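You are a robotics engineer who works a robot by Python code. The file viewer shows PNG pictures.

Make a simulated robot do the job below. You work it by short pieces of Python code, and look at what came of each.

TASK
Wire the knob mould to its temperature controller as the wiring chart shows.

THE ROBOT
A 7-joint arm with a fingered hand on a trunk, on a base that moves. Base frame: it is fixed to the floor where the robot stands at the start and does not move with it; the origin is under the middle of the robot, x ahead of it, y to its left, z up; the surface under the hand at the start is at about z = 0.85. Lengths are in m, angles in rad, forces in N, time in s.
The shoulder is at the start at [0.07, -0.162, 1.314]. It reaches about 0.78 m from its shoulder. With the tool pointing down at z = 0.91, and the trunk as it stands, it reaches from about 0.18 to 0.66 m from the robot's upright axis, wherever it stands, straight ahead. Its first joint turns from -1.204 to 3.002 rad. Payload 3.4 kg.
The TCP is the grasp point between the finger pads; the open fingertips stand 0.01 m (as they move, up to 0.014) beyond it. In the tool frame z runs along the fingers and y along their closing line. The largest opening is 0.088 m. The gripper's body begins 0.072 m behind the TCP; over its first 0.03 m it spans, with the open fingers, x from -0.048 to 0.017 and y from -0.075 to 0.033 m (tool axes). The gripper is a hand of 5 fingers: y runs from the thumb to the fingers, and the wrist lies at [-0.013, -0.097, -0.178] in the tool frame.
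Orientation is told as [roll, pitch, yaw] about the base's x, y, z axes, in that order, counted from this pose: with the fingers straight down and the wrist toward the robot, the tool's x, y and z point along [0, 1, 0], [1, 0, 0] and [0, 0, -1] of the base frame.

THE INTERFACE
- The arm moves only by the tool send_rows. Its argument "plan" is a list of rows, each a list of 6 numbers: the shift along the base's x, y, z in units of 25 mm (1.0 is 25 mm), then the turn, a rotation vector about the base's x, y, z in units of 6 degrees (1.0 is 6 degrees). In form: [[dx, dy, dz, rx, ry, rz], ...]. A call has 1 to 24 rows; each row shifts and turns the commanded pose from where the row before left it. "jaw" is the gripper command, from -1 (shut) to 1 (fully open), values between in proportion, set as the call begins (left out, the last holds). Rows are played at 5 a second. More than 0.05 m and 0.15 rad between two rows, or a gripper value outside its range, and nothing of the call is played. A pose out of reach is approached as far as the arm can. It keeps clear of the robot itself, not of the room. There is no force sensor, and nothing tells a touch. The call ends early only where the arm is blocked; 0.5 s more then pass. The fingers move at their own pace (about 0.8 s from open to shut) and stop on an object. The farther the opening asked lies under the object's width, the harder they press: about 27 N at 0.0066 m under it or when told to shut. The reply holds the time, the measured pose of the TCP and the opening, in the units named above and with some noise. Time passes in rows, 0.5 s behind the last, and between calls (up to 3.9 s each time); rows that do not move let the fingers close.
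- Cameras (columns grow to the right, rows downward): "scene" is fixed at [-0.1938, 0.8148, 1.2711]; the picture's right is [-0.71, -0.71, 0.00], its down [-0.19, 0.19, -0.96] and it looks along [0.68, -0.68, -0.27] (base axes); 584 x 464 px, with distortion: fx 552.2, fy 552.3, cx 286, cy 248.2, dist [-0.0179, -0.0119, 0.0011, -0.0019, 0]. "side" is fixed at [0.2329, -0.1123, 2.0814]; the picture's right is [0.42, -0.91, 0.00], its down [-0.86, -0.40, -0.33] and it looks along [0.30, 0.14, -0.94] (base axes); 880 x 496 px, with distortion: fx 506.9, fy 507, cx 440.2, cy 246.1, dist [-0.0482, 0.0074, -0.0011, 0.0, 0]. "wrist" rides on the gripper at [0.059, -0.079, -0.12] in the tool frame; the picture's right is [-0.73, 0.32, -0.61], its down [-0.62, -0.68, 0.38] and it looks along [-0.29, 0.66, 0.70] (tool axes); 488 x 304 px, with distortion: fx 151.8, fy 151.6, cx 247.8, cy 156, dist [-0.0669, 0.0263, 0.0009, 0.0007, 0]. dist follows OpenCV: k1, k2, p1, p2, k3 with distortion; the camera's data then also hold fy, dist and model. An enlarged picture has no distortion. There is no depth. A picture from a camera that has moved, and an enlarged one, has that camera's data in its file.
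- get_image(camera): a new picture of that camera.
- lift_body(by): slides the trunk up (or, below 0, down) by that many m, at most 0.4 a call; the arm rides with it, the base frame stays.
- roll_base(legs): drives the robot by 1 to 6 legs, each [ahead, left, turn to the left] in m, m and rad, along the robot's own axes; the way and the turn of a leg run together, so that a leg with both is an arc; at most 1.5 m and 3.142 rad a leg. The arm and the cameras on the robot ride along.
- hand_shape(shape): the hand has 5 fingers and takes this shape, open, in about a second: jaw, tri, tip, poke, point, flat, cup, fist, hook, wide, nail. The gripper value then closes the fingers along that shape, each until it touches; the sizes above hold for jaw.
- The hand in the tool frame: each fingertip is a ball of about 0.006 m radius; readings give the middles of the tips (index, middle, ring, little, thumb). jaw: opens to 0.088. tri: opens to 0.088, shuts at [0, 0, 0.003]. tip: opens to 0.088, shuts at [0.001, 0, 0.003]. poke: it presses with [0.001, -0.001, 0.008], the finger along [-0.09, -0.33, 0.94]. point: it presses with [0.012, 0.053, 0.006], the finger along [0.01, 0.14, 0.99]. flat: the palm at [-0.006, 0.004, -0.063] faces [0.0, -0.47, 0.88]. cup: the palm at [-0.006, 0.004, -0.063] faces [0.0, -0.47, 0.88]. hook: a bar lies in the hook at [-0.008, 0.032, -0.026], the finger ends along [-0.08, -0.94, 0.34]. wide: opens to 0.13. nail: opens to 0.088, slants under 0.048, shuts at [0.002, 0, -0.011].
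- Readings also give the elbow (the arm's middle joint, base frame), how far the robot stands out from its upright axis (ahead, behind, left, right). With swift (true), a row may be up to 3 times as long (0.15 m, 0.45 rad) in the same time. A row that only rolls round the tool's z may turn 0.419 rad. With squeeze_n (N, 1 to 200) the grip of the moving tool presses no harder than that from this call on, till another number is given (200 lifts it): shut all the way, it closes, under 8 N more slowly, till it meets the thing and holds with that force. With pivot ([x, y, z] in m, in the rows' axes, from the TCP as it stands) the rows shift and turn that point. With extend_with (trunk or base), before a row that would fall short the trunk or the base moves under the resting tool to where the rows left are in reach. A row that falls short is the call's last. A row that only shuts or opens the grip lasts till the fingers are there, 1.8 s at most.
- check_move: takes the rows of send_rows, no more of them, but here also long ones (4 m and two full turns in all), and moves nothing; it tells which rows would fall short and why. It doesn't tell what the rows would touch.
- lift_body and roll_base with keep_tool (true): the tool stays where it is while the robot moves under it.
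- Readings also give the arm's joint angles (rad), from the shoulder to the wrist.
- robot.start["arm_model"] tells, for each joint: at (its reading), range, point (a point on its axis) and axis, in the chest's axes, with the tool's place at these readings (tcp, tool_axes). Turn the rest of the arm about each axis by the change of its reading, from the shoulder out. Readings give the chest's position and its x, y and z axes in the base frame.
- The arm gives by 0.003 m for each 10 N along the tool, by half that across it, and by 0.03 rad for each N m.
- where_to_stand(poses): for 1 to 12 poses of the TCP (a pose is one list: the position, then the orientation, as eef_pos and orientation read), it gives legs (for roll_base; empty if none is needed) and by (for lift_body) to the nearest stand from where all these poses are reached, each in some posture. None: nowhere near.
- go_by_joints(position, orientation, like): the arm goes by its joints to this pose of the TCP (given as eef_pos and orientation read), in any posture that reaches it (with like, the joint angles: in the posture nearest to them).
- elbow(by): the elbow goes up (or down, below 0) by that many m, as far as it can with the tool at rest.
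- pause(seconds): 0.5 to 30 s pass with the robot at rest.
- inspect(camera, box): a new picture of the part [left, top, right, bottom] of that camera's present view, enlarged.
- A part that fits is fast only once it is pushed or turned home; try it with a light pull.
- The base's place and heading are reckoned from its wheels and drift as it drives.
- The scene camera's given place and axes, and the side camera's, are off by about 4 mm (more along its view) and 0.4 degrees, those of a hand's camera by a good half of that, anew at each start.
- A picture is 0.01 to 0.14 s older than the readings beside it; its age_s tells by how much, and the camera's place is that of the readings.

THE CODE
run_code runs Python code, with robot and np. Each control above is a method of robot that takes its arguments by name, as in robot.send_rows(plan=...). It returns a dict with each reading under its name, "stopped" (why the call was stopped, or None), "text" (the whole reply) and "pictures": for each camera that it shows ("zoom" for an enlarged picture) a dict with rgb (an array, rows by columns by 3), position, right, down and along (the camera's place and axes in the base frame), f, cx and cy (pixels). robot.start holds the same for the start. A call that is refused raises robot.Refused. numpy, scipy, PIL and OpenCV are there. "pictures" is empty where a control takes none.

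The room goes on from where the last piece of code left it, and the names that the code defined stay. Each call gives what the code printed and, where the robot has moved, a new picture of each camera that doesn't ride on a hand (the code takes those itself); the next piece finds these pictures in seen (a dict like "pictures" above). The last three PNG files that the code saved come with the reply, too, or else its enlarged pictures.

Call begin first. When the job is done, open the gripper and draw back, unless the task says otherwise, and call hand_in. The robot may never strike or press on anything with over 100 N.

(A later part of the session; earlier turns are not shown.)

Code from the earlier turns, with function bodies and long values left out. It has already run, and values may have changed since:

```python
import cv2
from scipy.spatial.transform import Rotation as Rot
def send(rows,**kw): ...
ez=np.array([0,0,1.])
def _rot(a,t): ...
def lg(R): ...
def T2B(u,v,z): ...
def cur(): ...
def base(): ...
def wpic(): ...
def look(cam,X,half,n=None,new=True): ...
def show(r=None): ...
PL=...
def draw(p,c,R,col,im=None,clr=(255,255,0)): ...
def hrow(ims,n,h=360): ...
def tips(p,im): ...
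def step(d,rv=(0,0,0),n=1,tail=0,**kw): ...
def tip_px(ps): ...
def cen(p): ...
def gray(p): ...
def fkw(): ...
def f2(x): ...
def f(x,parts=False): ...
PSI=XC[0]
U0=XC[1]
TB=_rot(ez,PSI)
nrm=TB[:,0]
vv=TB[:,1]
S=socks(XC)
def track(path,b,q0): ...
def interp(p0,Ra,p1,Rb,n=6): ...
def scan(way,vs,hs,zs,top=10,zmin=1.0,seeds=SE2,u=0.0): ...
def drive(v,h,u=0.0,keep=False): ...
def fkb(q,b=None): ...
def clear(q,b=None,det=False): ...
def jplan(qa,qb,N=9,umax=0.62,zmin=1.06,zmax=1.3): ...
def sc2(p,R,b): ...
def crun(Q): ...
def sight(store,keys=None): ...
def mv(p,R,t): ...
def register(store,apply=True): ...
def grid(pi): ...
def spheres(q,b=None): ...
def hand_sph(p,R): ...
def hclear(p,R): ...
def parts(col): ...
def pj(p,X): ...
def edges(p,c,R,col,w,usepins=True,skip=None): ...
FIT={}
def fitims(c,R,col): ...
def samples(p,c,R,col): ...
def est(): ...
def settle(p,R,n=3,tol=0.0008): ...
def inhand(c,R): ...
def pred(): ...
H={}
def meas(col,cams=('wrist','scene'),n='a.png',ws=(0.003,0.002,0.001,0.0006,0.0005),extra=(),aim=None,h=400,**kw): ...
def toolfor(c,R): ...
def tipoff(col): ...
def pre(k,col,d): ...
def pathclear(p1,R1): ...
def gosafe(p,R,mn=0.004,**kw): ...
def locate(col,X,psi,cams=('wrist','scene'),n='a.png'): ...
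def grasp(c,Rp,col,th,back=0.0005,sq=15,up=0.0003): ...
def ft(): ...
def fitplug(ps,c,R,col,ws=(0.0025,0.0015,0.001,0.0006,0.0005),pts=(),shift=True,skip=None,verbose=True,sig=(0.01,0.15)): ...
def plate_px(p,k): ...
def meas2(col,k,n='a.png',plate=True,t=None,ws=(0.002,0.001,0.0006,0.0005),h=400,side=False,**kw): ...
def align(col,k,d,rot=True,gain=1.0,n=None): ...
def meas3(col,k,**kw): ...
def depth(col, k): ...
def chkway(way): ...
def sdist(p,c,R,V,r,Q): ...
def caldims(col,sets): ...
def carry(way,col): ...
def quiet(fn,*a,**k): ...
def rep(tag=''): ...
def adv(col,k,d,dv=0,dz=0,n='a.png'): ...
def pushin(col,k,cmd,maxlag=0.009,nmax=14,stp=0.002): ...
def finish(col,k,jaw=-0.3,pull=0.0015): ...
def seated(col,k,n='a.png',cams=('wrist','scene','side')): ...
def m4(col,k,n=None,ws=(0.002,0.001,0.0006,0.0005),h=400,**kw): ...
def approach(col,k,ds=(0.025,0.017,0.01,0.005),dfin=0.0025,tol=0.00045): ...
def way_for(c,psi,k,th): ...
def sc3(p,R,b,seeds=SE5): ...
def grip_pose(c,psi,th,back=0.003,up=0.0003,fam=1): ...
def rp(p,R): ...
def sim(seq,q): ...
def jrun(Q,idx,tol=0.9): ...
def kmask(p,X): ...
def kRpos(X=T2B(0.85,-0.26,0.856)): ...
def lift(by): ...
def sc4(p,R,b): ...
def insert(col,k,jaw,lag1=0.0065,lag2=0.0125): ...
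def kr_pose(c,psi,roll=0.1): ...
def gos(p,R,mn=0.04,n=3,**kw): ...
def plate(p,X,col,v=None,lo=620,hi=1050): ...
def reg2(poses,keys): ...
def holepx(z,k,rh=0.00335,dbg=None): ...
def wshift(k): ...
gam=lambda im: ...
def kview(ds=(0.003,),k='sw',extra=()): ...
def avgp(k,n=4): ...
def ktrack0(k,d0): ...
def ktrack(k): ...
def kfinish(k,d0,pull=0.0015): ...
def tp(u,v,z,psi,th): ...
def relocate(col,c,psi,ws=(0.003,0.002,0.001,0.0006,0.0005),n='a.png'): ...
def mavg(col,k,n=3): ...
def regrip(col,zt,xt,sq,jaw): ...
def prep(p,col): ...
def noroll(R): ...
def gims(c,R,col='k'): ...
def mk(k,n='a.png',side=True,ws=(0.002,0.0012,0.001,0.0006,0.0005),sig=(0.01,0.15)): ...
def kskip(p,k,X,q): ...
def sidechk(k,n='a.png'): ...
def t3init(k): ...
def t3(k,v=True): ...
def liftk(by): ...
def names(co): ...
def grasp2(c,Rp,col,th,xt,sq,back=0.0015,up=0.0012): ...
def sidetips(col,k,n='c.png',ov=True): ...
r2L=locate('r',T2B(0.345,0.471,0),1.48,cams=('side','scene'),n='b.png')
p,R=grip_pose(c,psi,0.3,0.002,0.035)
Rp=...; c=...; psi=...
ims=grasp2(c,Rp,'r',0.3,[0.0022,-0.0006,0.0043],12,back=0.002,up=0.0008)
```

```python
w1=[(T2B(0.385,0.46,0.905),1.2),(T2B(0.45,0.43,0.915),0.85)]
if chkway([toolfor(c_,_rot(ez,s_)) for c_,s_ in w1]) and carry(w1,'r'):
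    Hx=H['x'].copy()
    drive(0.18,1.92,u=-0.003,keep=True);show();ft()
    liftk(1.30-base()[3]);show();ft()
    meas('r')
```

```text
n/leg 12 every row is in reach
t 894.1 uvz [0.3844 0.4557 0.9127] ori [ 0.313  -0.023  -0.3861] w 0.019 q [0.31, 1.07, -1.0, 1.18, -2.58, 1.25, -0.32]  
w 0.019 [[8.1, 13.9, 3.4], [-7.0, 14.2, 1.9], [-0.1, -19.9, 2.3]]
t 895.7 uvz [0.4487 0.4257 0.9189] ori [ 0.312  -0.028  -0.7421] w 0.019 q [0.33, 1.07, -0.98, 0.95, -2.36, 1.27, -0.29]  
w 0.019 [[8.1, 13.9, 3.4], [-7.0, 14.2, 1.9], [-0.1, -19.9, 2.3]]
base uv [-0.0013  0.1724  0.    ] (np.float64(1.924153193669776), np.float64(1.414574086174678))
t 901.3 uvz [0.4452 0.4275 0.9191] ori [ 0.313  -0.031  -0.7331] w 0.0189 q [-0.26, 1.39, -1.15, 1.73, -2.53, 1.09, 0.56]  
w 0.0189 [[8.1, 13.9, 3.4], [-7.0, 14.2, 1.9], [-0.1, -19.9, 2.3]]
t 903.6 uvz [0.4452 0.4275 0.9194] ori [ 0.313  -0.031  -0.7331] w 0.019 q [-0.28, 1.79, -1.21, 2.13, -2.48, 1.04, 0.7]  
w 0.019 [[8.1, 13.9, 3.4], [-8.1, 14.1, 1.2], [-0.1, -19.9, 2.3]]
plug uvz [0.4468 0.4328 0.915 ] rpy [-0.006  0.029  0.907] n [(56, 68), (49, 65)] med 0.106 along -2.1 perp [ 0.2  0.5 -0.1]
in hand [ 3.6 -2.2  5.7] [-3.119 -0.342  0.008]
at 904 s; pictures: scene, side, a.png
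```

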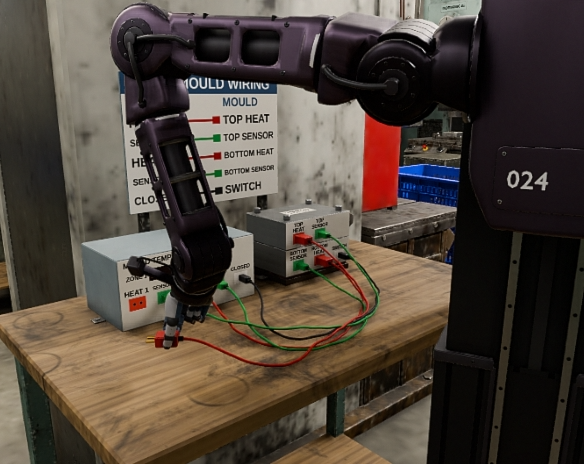

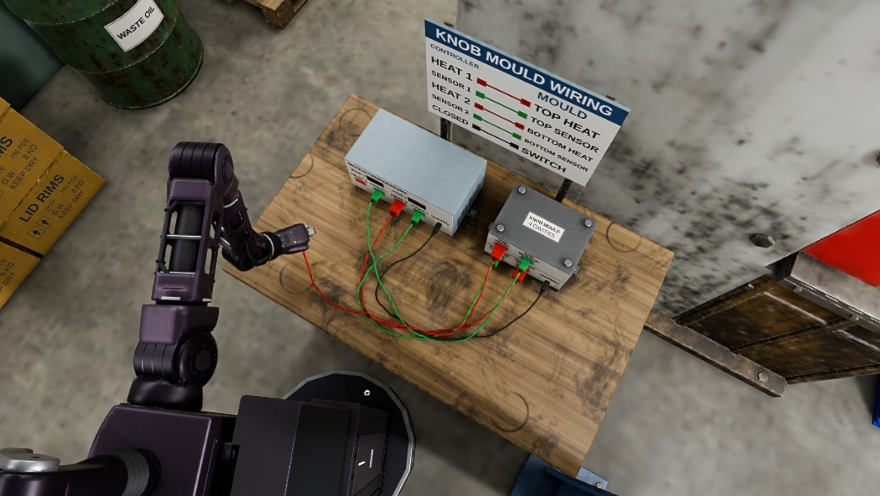

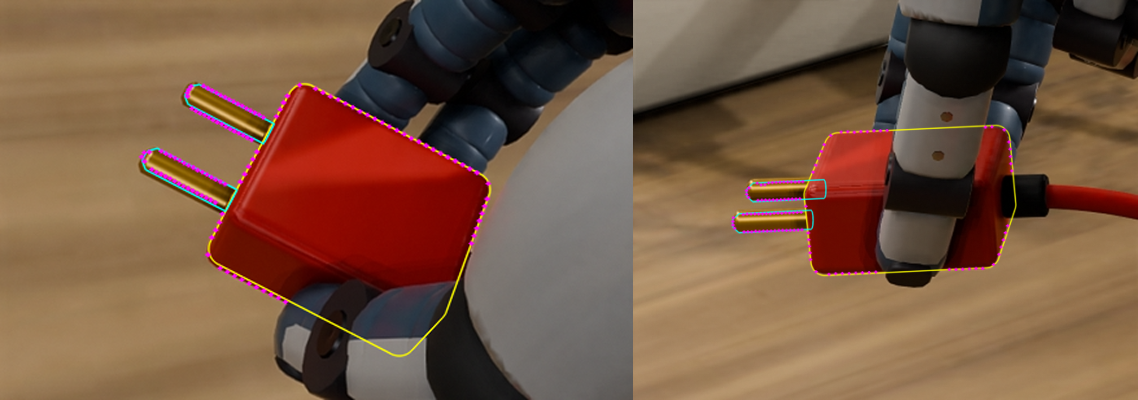

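```python
H['x']=Hx.copy()
w2=[(T2B(0.475,0.42,0.92),0.6),(T2B(0.50,0.41,0.92),0.4),(T2B(0.53,0.395,0.915),0.2),(T2B(0.555,0.385,0.905),0.03)]
tgt=pre('h1','r',0.035)
okk=chkway([toolfor(c_,_rot(ez,s_)) for c_,s_ in w2]+[toolfor(tgt,TB),toolfor(pre('h1','r',-0.024),TB)]);print(hclear(*toolfor(pre('h1','r',-0.015),TB)))
if okk:
    reg2([toolfor(c_,_rot(ez,s_)) for c_,s_ in w2],['h1']);ft()
    ok=carry([(tgt,PSI)],'r')
    TS=[];m4('r','h1',n='a.png');print(np.round(Rot.from_matrix(H['R']).as_euler('xyz'),3))
```

```text
n/leg 4 every row is in reach
[0.092 0.062 0.033 0.026 0.058]
[('h1', 829)]
[('h1', 839)]
[('h1', 850)]
[('h1', 855)]
drift uvz [ 0.0026 -0.0024 -0.0018] yaw -0.0 rms 0.41 4
w 0.02 [[8.2, 13.8, 3.0], [-8.1, 14.1, 1.2], [-0.9, -20.5, 3.1]]
t 908.9 uvz [0.5833 0.3803 0.9032] ori [ 0.342  -0.03   -1.6391] w 0.02 q [-0.24, 1.66, -1.37, 1.29, -1.15, 0.8, -0.01]  
w 0.02 [[8.2, 13.8, 3.0], [-8.1, 14.1, 1.2], [-0.9, -20.5, 3.1]]
 tip [-36.6    3.67   2.58] rot [-0.024 -0.039  0.047] hand [ 1.1 -3.2  4.7] n [(54, 72), (55, 1)] t [ 1.6 -0.6  1. ] perp [ 0.1  0.6 -0.4]
[-3.124 -0.303 -0.038]
at 909 s; pictures: scene, side, a.png
```

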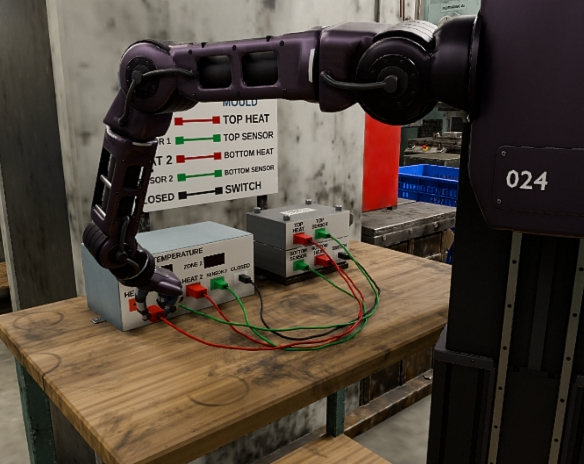

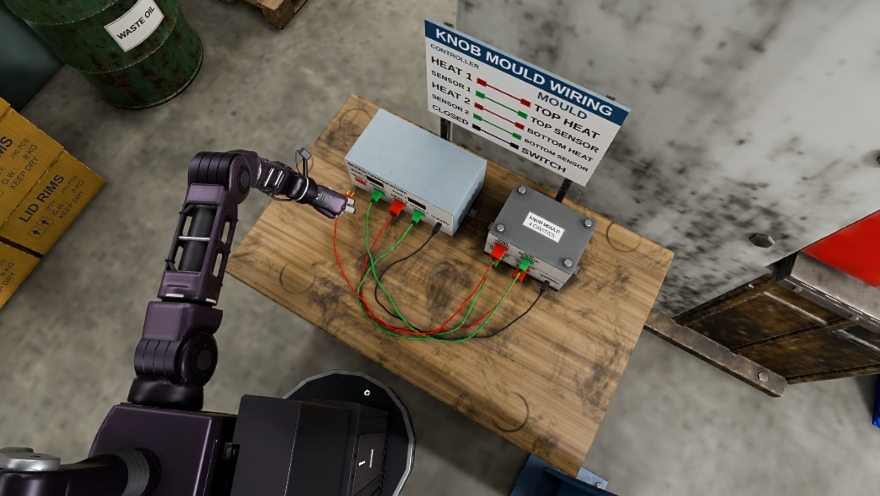

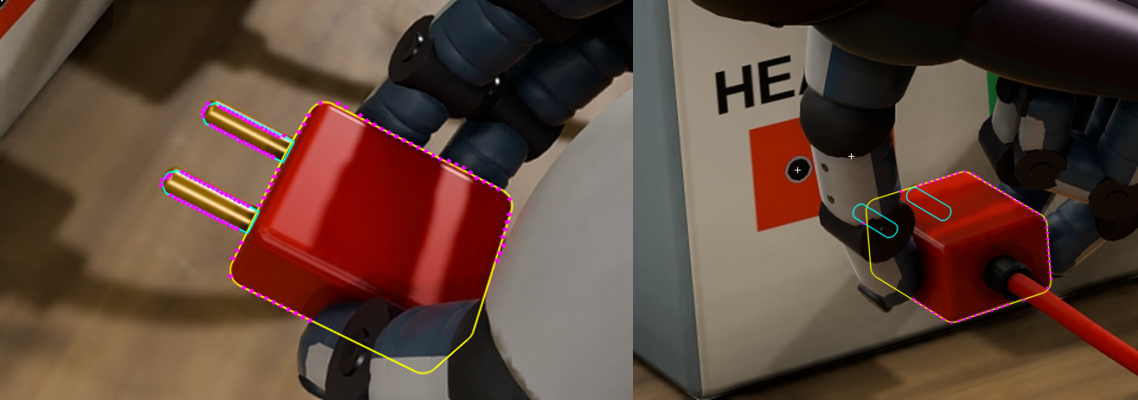

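```python
align('r','h1',0.025,rot=True);m4('r','h1')
for d_ in(0.016,0.009,0.004):
    align('r','h1',d_,rot=(d_>0.01 and np.abs(lg(H['Rw']@TB.T)).max()>0.025));m4('r','h1')
align('r','h1',0.0025,rot=False,gain=0.75);m4('r','h1',n='a.png');show();ft()
def sidetips(col,k,n='c.png',w=100,h=75,sc=4):
    z=look('side',S[k]-0.004*nrm,6);z['rgb']=gam(z['rgb']);uv=pj(z,S[k]-0.004*nrm)[0].astype(int)
    sl=(slice(uv[1]-h,uv[1]+h),slice(uv[0]-w,uv[0]+w))
    im=draw(z,H['c'],H['Rw'],col)
    for sy in(-1,1):
        q=pj(z,S[k]+vv*sy*PL[col]['py'])[0];cv2.drawMarker(im,(int(round(q[0])),int(round(q[1]))),(255,255,255),cv2.MARKER_CROSS,3,1)
    hrow([cv2.resize(a[sl],None,fx=sc,fy=sc,interpolation=cv2.INTER_CUBIC) for a in(z['rgb'],im)],n,2*h*sc)
    print('v dir',(pj(z,S[k]+0.001*vv)[0]-pj(z,S[k])[0])*sc,'u dir',(pj(z,S[k]+0.001*nrm)[0]-pj(z,S[k])[0])*sc,'z dir',(pj(z,S[k]+0.001*ez)[0]-pj(z,S[k])[0])*sc)
sidetips('r','h1')
```

```text
tip [-24.04  -1.19  -0.38] rot [-0.006  0.014 -0.012] hand [ 2.6 -2.   4.3] n [(55, 72), (55, 4)] t [0.8 0.  0.2] perp [ 0.1  0.4 -0.3]
 tip [-16.58  -0.72   0.62] rot [-0.001  0.01  -0.01 ] hand [ 3.7 -3.6  4.4] n [(54, 72), (52, 4)] t [ 0.2 -0.3  0.2] perp [ 0.   0.1 -0. ]
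 tip [-9.23  0.51 -0.52] rot [-0.005  0.008 -0.009] hand [ 4.3 -3.9  4.9] n [(55, 72), (52, 4)] t [-0.3 -0.6  0.3] perp [ 0.1  0.5 -0.3]
 tip [-2.45 -0.05 -0.22] rot [-0.     0.011 -0.011] hand [ 3.2 -3.5  4.5] n [(55, 70), (50, 3)] t [-0.4 -0.7  0.4] perp [ 0.1  0.3 -0.2]
 tip [-2.3  -0.41 -0.31] rot [ 0.003  0.014 -0.021] hand [ 3.4 -3.3  4.6] n [(55, 70), (51, 3)] t [-0.5 -0.7  0.3] perp [ 0.1  0.3 -0.2]
t 913.5 uvz [0.6175 0.3784 0.9019] ori [ 0.3     0.002  -1.6831] w 0.0199 q [-0.24, 1.59, -1.43, 1.04, -0.87, 0.83, -0.31]  
w 0.0199 [[8.2, 13.8, 3.0], [-8.1, 14.1, 1.2], [0.4, -19.6, 2.1]]
v dir [-19.568  -10.3279] u dir [ 12.5265 -18.1804] z dir [ -3.4835 -10.5049]
at 914 s; pictures: scene, side, a.png, c.png
```

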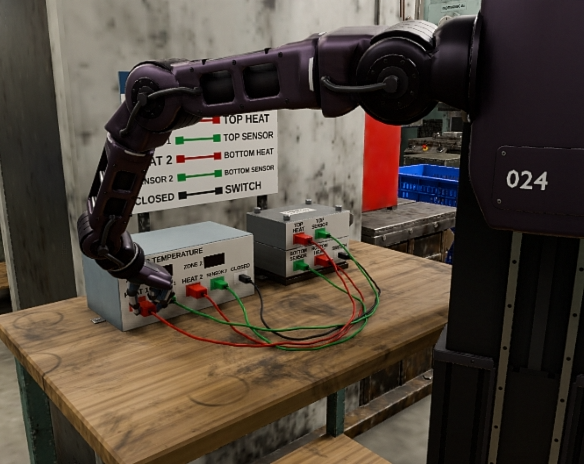

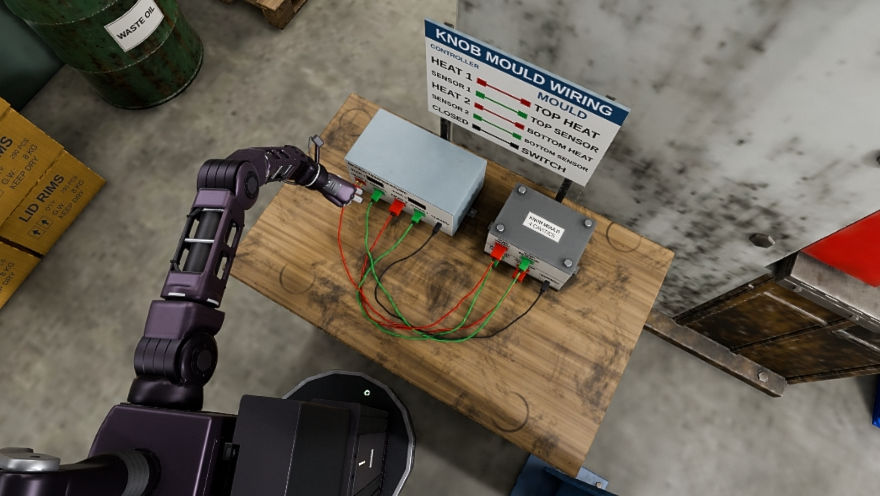

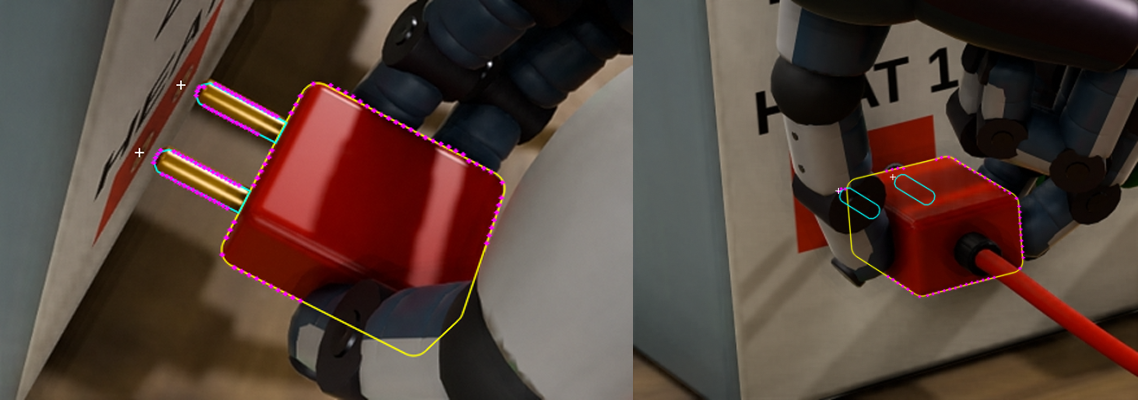

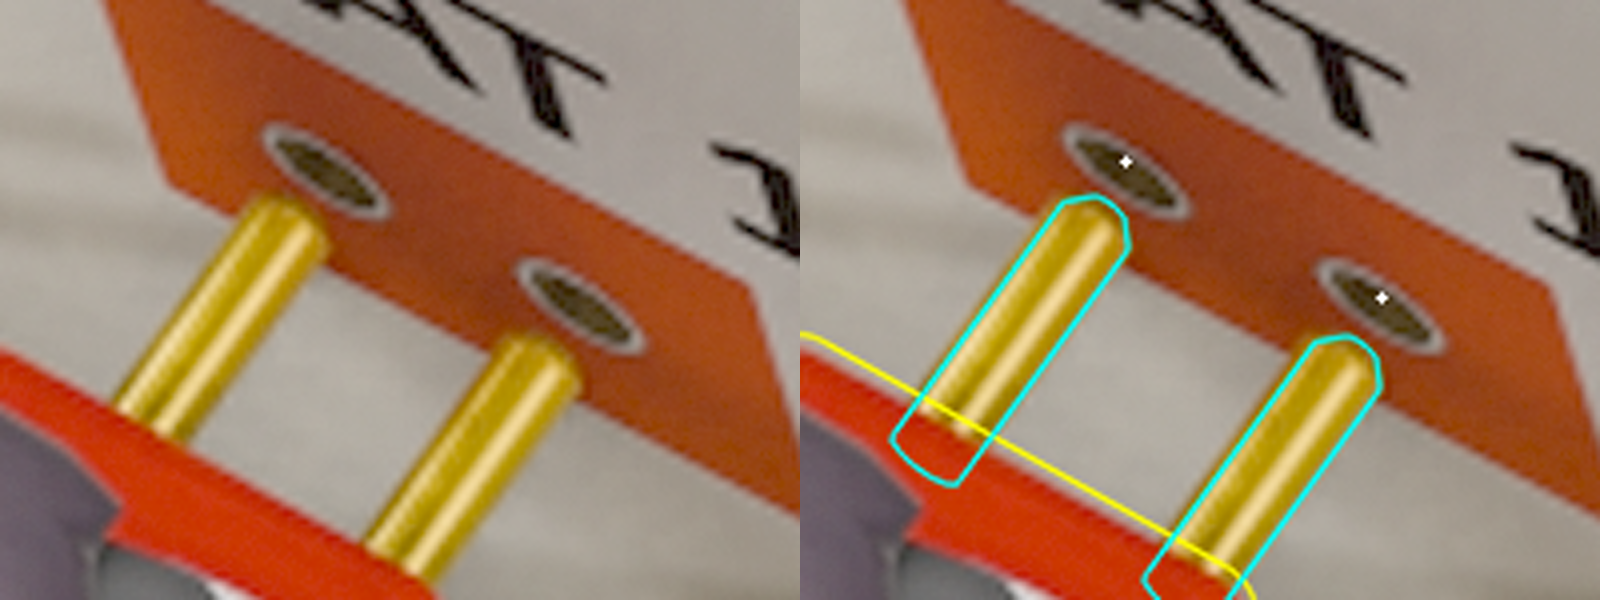

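```python
e=H['e'].copy();step(TB@np.array([-e[0],-0.3*e[1],-0.6*e[2]]),tail=2);H['e'][0]=0.0
d=pushin('r','h1',0.0,maxlag=0.0058,nmax=7)
z=look('side',S['h1']-0.004*nrm,6);hrow([gam(z['rgb'])[120:380,280:600]],'c.png',480)
```

```text
cmd 2.0 depth 3.79 tcp [-33.3  -1.9   3.1] fy [ 14.2  14.1 -20.3]
cmd 4.0 depth 4.0 tcp [-32.2  -2.7   4.2] fy [ 14.2  14.1 -20.3]
cmd 6.0 depth 2.89 tcp [-31.   -3.2   4.4] fy [ 14.2  15.5 -19.4]
cmd 8.0 depth 4.77 tcp [-28.3  -2.7   4.2] fy [ 14.2  14.6 -18.9]
cmd 10.0 depth 7.72 tcp [-27.3  -2.6   3.5] fy [ 14.2  14.6 -18.9]
cmd 12.0 depth 7.1 tcp [-26.6  -2.7   2.3] fy [ 12.7  14.6 -18.9]
cmd 14.0 depth 7.38 tcp [-26.7  -3.7   2.7] fy [ 12.7  14.6 -18.9]
at 920 s; pictures: scene, side, a.png, c.png
```

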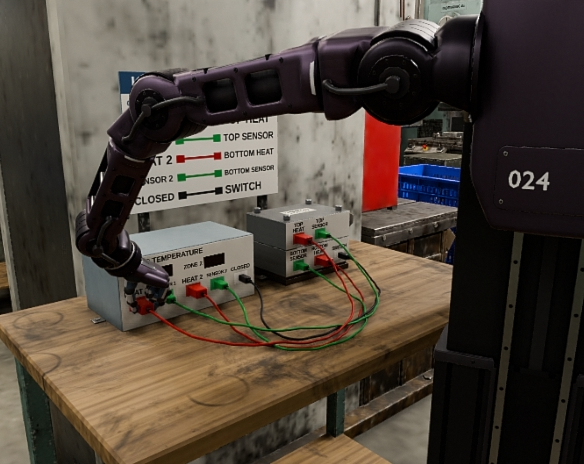

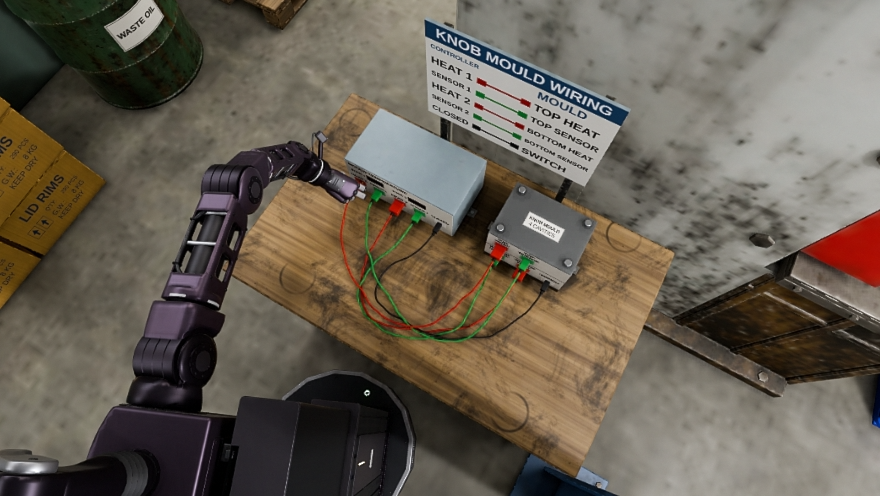

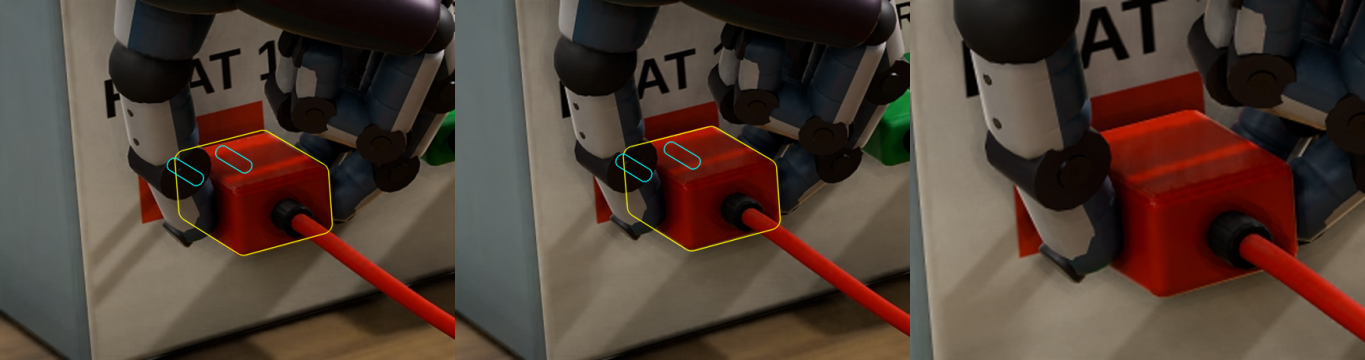

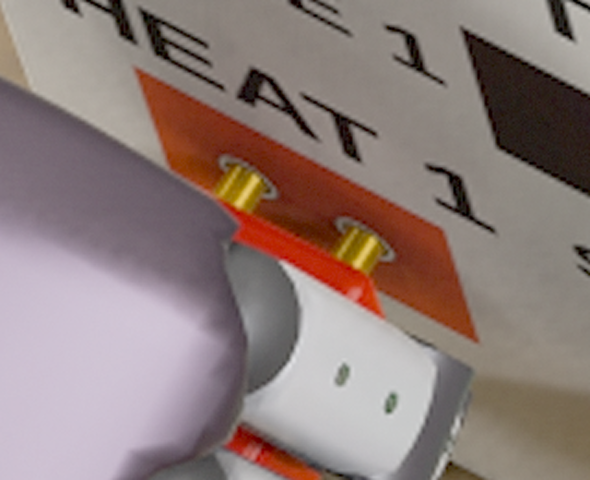

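```python
send([[0]*6]*2,jaw=-1,squeeze_n=18);ft()
step(0.0006*vv,tail=1)
d=pushin('r','h1',H['cmd'],maxlag=0.012)
if d>PL['r']['pl']-0.0006:finish('r','h1',jaw=-0.12)
```

```text
w 0.018 [[8.0, 13.7, 3.0], [-7.7, 13.3, 2.4], [-2.2, -18.9, 3.0]]
cmd 16.0 depth 9.73 tcp [-24.4  -2.5   2.9] fy [ 12.9  13.3 -19.8]
cmd 18.0 depth 10.7 tcp [-24.2  -3.    3.9] fy [ 12.9  13.9 -19.8]
cmd 20.0 depth 15.26 tcp [-21.2  -1.6   2.8] fy [ 12.9  13.9 -19.8]
push 21.5 15.31
after light pull 15.63 [-0.0224 -0.0007  0.0036]
t 929.7 uvz [0.5576 0.3795 0.946 ] ori [ 0.305   0.     -1.6811] w 0.0388 q [-0.32, 1.85, -1.36, 1.51, -1.0, 0.72, -0.05]  
h1 gap/offset mm [-0.15  0.42 -0.04] rot [ 0.025  0.011 -0.028] [65, 43, 62]
at 930 s; pictures: scene, side, a.png
```

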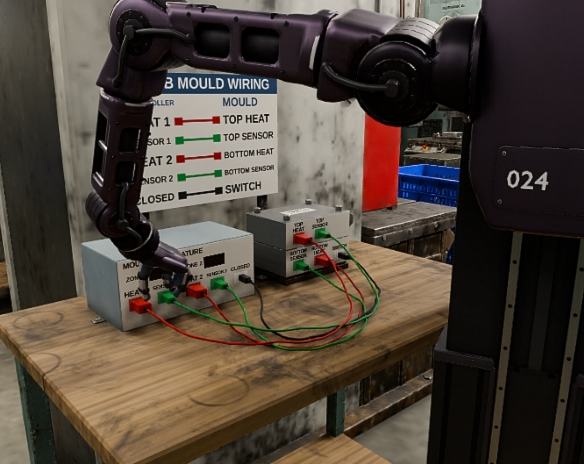

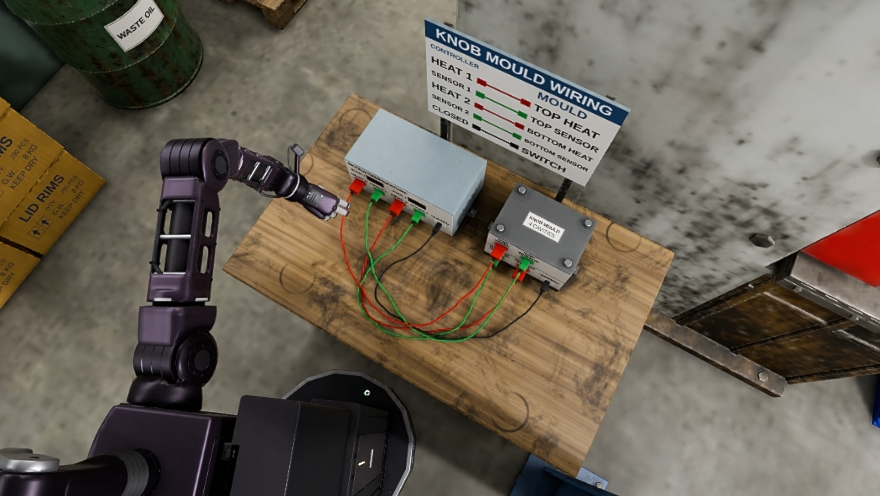

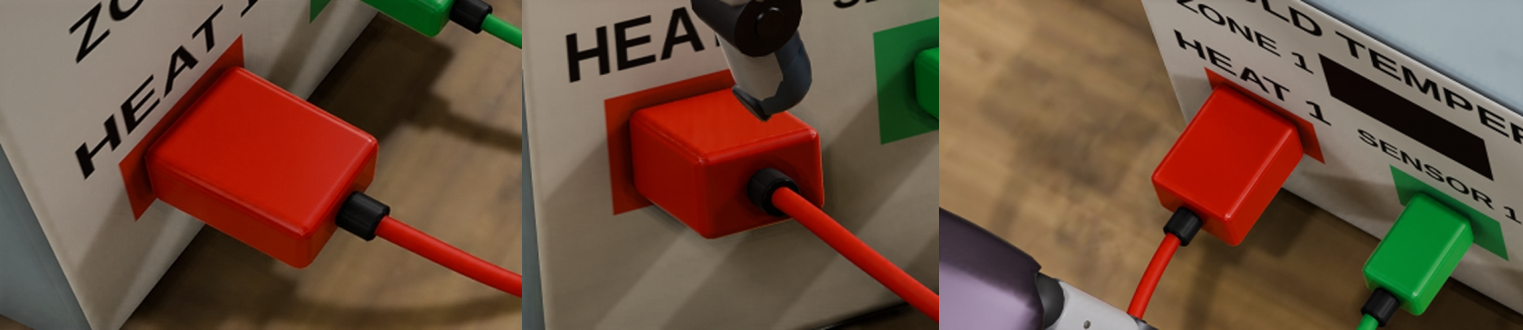

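```python
COLS=dict(h1='r',s1='g',h2='r',s2='g',cl='k',th='r',ts='g',bs='g',bh='r',sw='k')
step([0,0,0.04],n=2)
def edgeon(v,z,keys):
    p,R=tp(0.588,v,z,PSI,0.03)
    if not chkway([(p,R)]):return []
    gos(p,R,mn=0.02);pw=wpic();du=U0-0.004-(TB.T@pw['position'])[0]
    gosafe(cur()[0]+du*nrm,R);pw=wpic();print('cam',TB.T@pw['position'])
    o=[]
    for k in keys:
        zz=look('wrist',S[k]-0.008*nrm,22,new=False);im=gam(zz['rgb'])[:,92:396].copy();cv2.putText(im,k,(5,25),0,0.9,(255,255,0),2);o.append(im)
    return o
ims=edgeon(0.32,0.985,['h1','s1'])+edgeon(0.17,0.985,['h2','s2','cl'])
hrow(ims,'a.png',360)
```

```text
n/leg 24 every row is in reach
t 932.6 uvz [0.5858 0.3222 0.9853] ori [ 0.037   0.     -1.6521] w 0.0388 q [0.04, 1.88, -1.88, 1.35, -0.52, 0.8, -0.82]  
clear 0.083 elbow [0.387  0.4277 1.3691]
cam [0.6537 0.4001 1.1075]
n/leg 24 every row is in reach
t 936.6 uvz [0.5878 0.1704 0.9871] ori [ 0.027  -0.001  -1.6491] w 0.0388 q [0.17, 1.72, -2.58, 1.42, 0.37, 0.52, -1.7]  
clear 0.082 elbow [0.3997 0.4154 1.3276]
cam [0.6512 0.2489 1.1086]
at 937 s; pictures: scene, side, a.png
```

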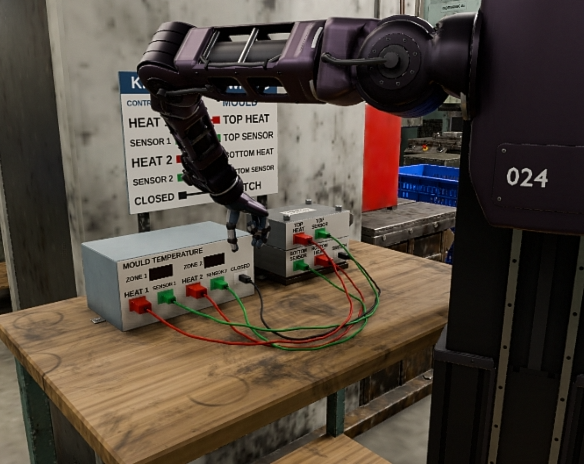

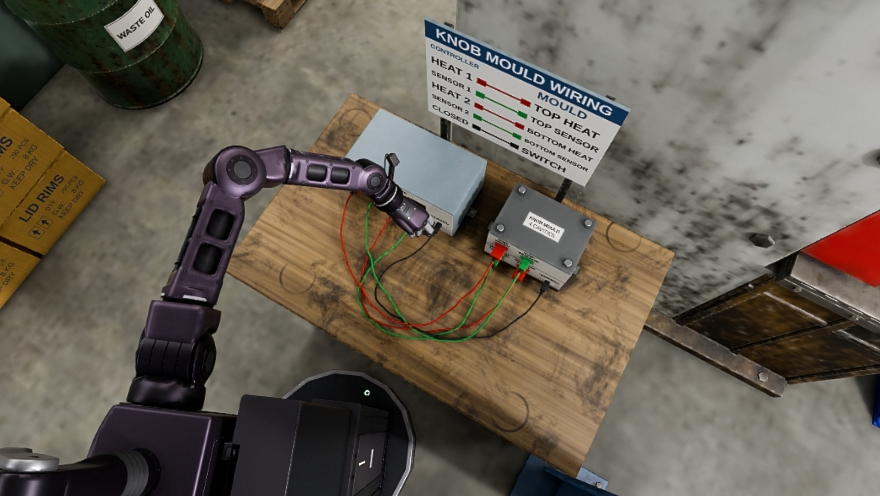

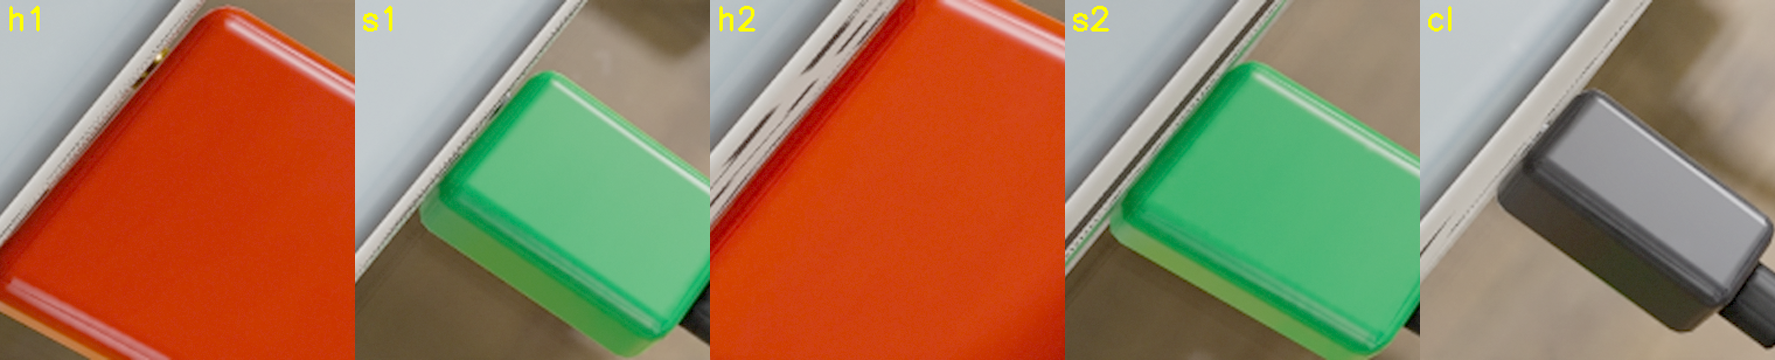

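```python
ok=gos(*tp(0.52,0.33,1.04,0.2,0.2))
ok=ok and gos(*tp(0.44,0.50,1.10,0.6,0.2),jaw=1)
robot.pause(seconds=3);send([[0]*6]);show()
rows=[]
for k,col in COLS.items():
    c0=S[k]-nrm*PL[col]['d'][0]/2
    ps=[look('scene',c0,22),look('side',c0,14)]
    c,R=quiet(fitplug,ps,c0,TB,col,ws=(0.002,0.001,0.0006),skip=lambda p,kk,X,q:kk>0)
    print(k,'offset mm',np.round(TB.T@(c-c0)*1000,2),'rot',np.round(TB.T@lg(R@TB.T),3),[len(E) for E in FIT['E']])
hrow([look('scene',T2B(0.64,0.26,0.91),75)['rgb'],look('scene',T2B(0.64,-0.09,0.925),48)['rgb']],'a.png',560)
hrow([look('side',T2B(0.52,0.11,0.87),90)['rgb']],'b.png',800)
hrow([look('scene',T2B(0.85,0.08,1.16),95)['rgb']],'c.png',480)
```

```text
t 940.6 uvz [0.5193 0.3309 1.0397] ori [ 0.203   0.007  -1.3671] w 0.0388 q [-0.75, 2.2, -1.46, 2.01, -0.09, 0.12, -1.17]  
clear 0.172 elbow [0.3058 0.5244 1.4146]
t 944.4 uvz [0.4402 0.5001 1.097 ] ori [ 0.191   0.     -0.9711] w 0.0811 q [-0.52, 2.57, -1.08, 2.11, -1.1, 0.5, -0.3]  
clear 0.268 elbow [0.2234 0.5133 1.5057]
t 947.7 uvz [0.4407 0.4998 1.0965] ori [ 0.191   0.     -0.9711] w 0.0811 q [-0.52, 2.57, -1.08, 2.11, -1.1, 0.5, -0.3]  
h1 offset mm [-0.08  0.48 -0.01] rot [ 0.017  0.02  -0.024] [45, 63]
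s1 offset mm [-0.15  0.65 -0.35] rot [-0.016  0.02  -0.022] [23, 42]
h2 offset mm [ 0.26  0.18 -0.14] rot [0.023 0.018 0.005] [49, 59]
s2 offset mm [ 0.04 -0.03 -0.15] rot [-0.006  0.008 -0.002] [25, 41]
cl offset mm [-0.58  0.37 -0.2 ] rot [ 0.068 -0.006 -0.016] [46, 50]
th offset mm [ 0.36 -0.11 -0.14] rot [ 0.005  0.014 -0.002] [52, 57]
ts offset mm [-0.26  0.89 -0.25] rot [-0.038 -0.006 -0.042] [34, 42]
bs offset mm [ 0.04  0.23 -0.26] rot [-0.033  0.003 -0.012] [31, 25]
bh offset mm [ 0.21  0.54 -0.16] rot [ 0.011  0.004 -0.017] [52, 59]
sw offset mm [-0.4   0.4  -0.29] rot [ 0.009  0.001 -0.05 ] [48, 50]
at 951 s; pictures: scene, side, a.png, b.png, c.png
```

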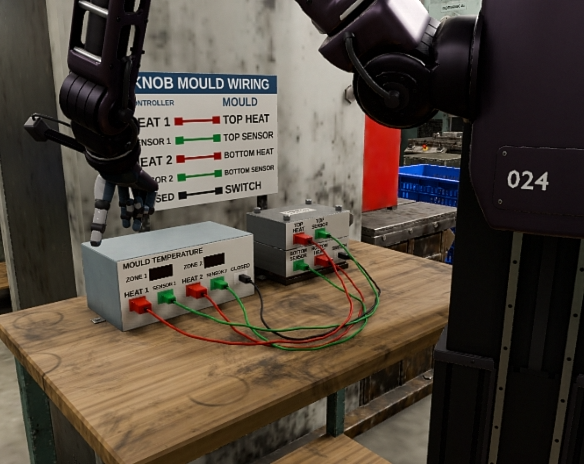

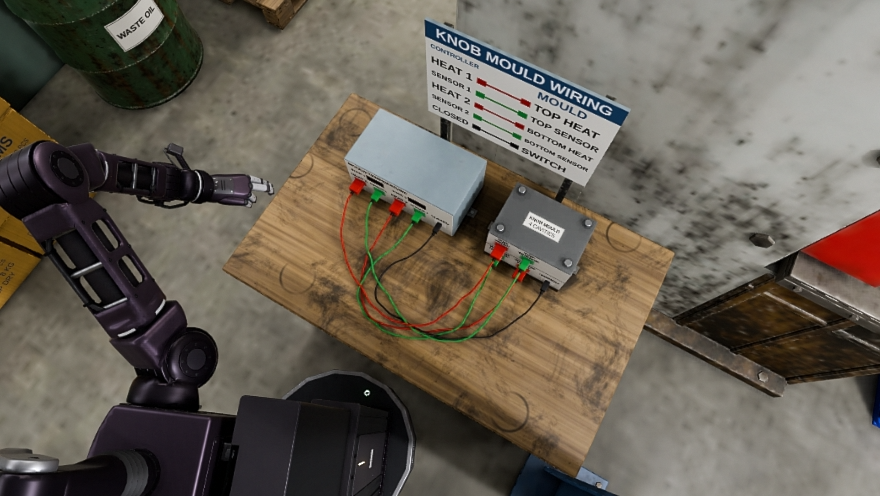

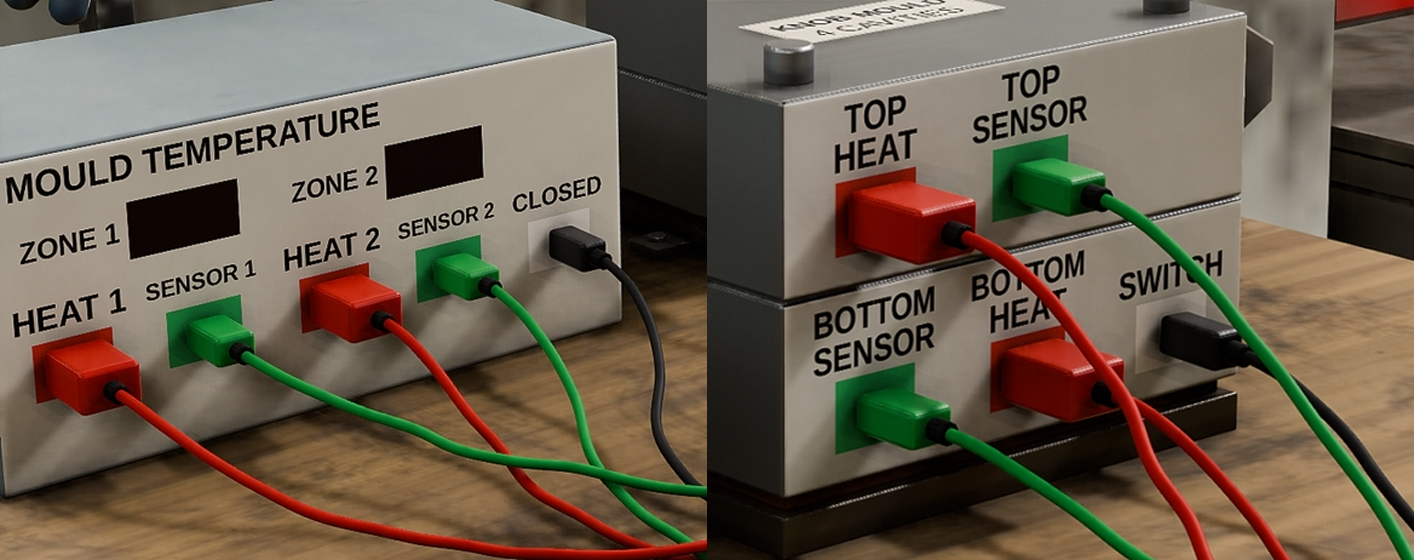

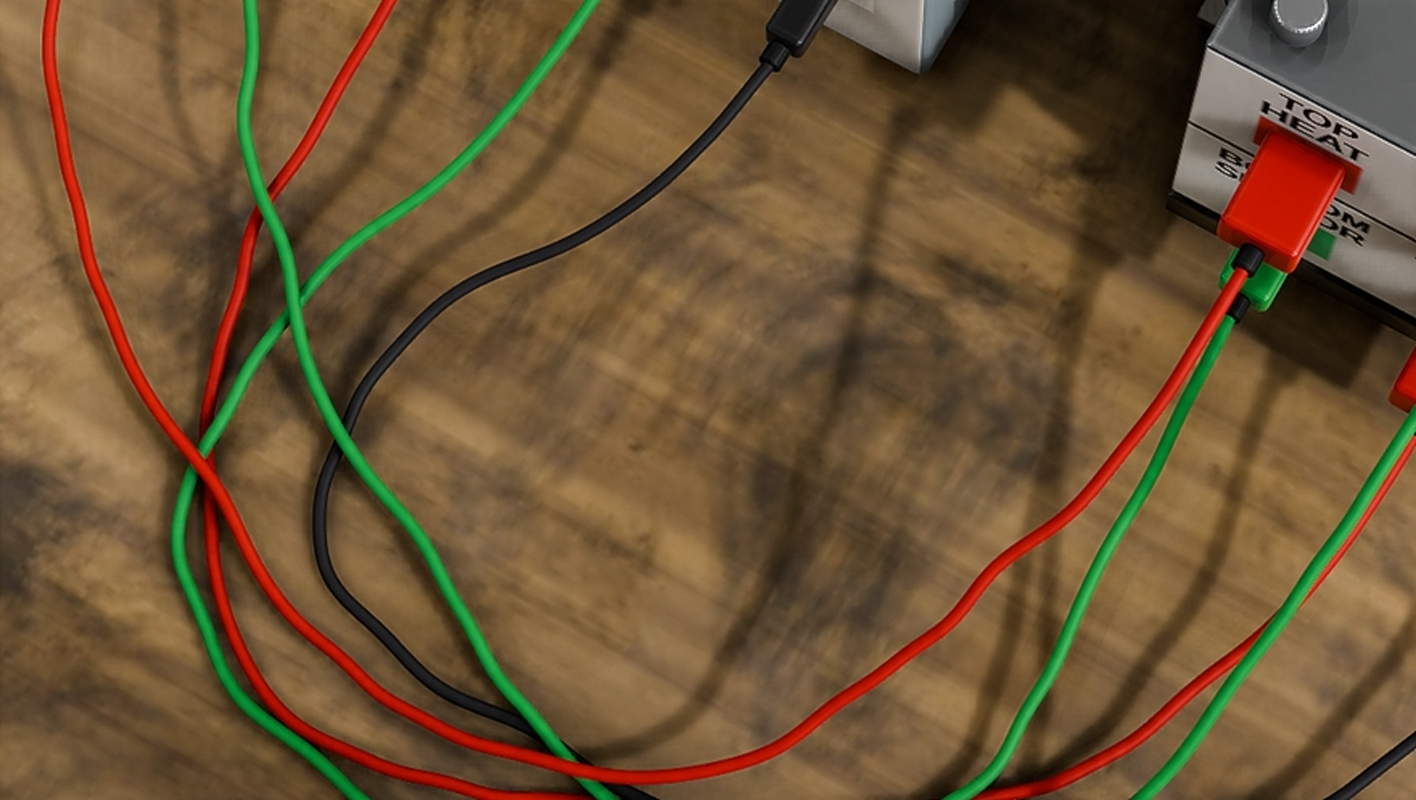

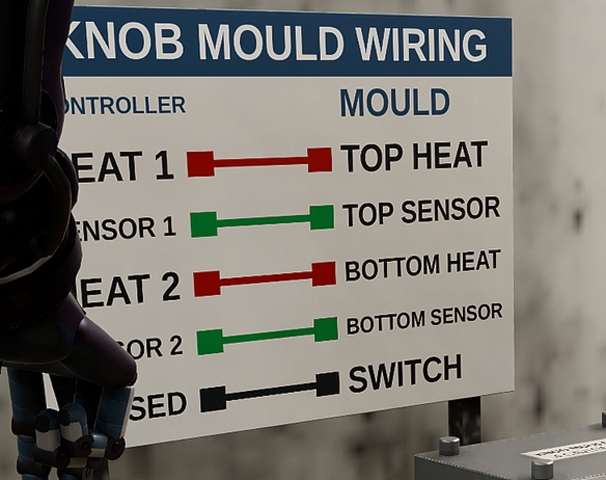

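```python
hrow([look('side',T2B(0.46,0.09,0.86),115)['rgb']],'a.png',900)
hrow([look('side',T2B(0.42,0.05,0.86),45)['rgb']],'b.png',700)
```

```text
at 954 s; pictures: a.png, b.png
```

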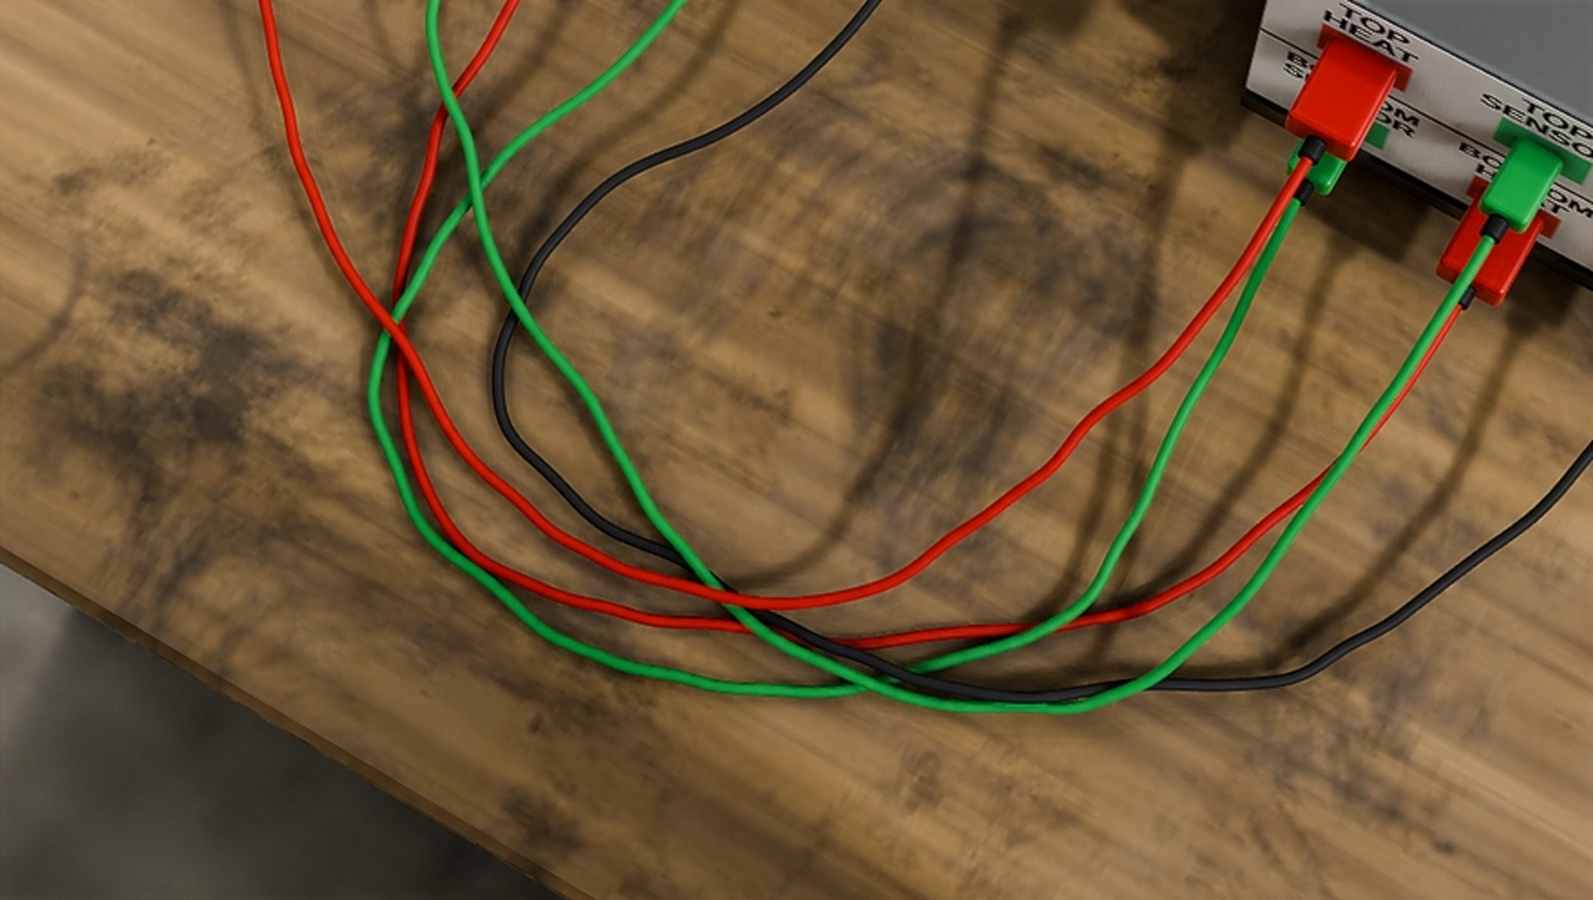

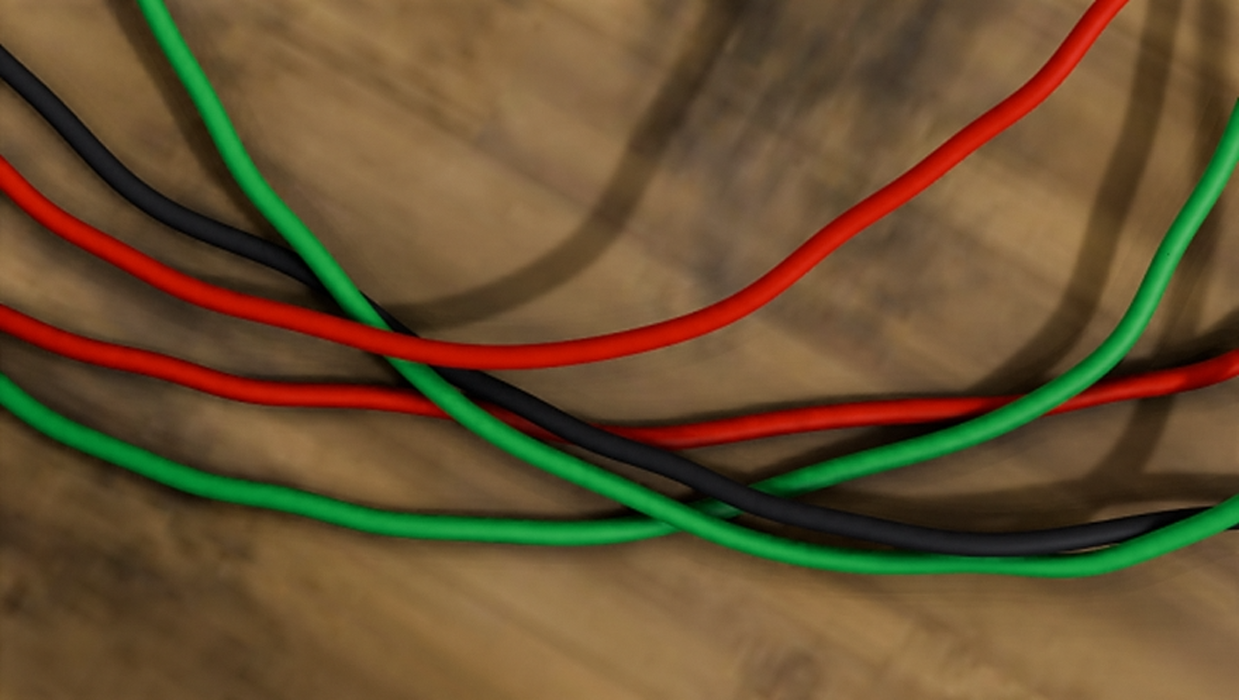

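Request:
hand_in()

```text
Handed in.
```

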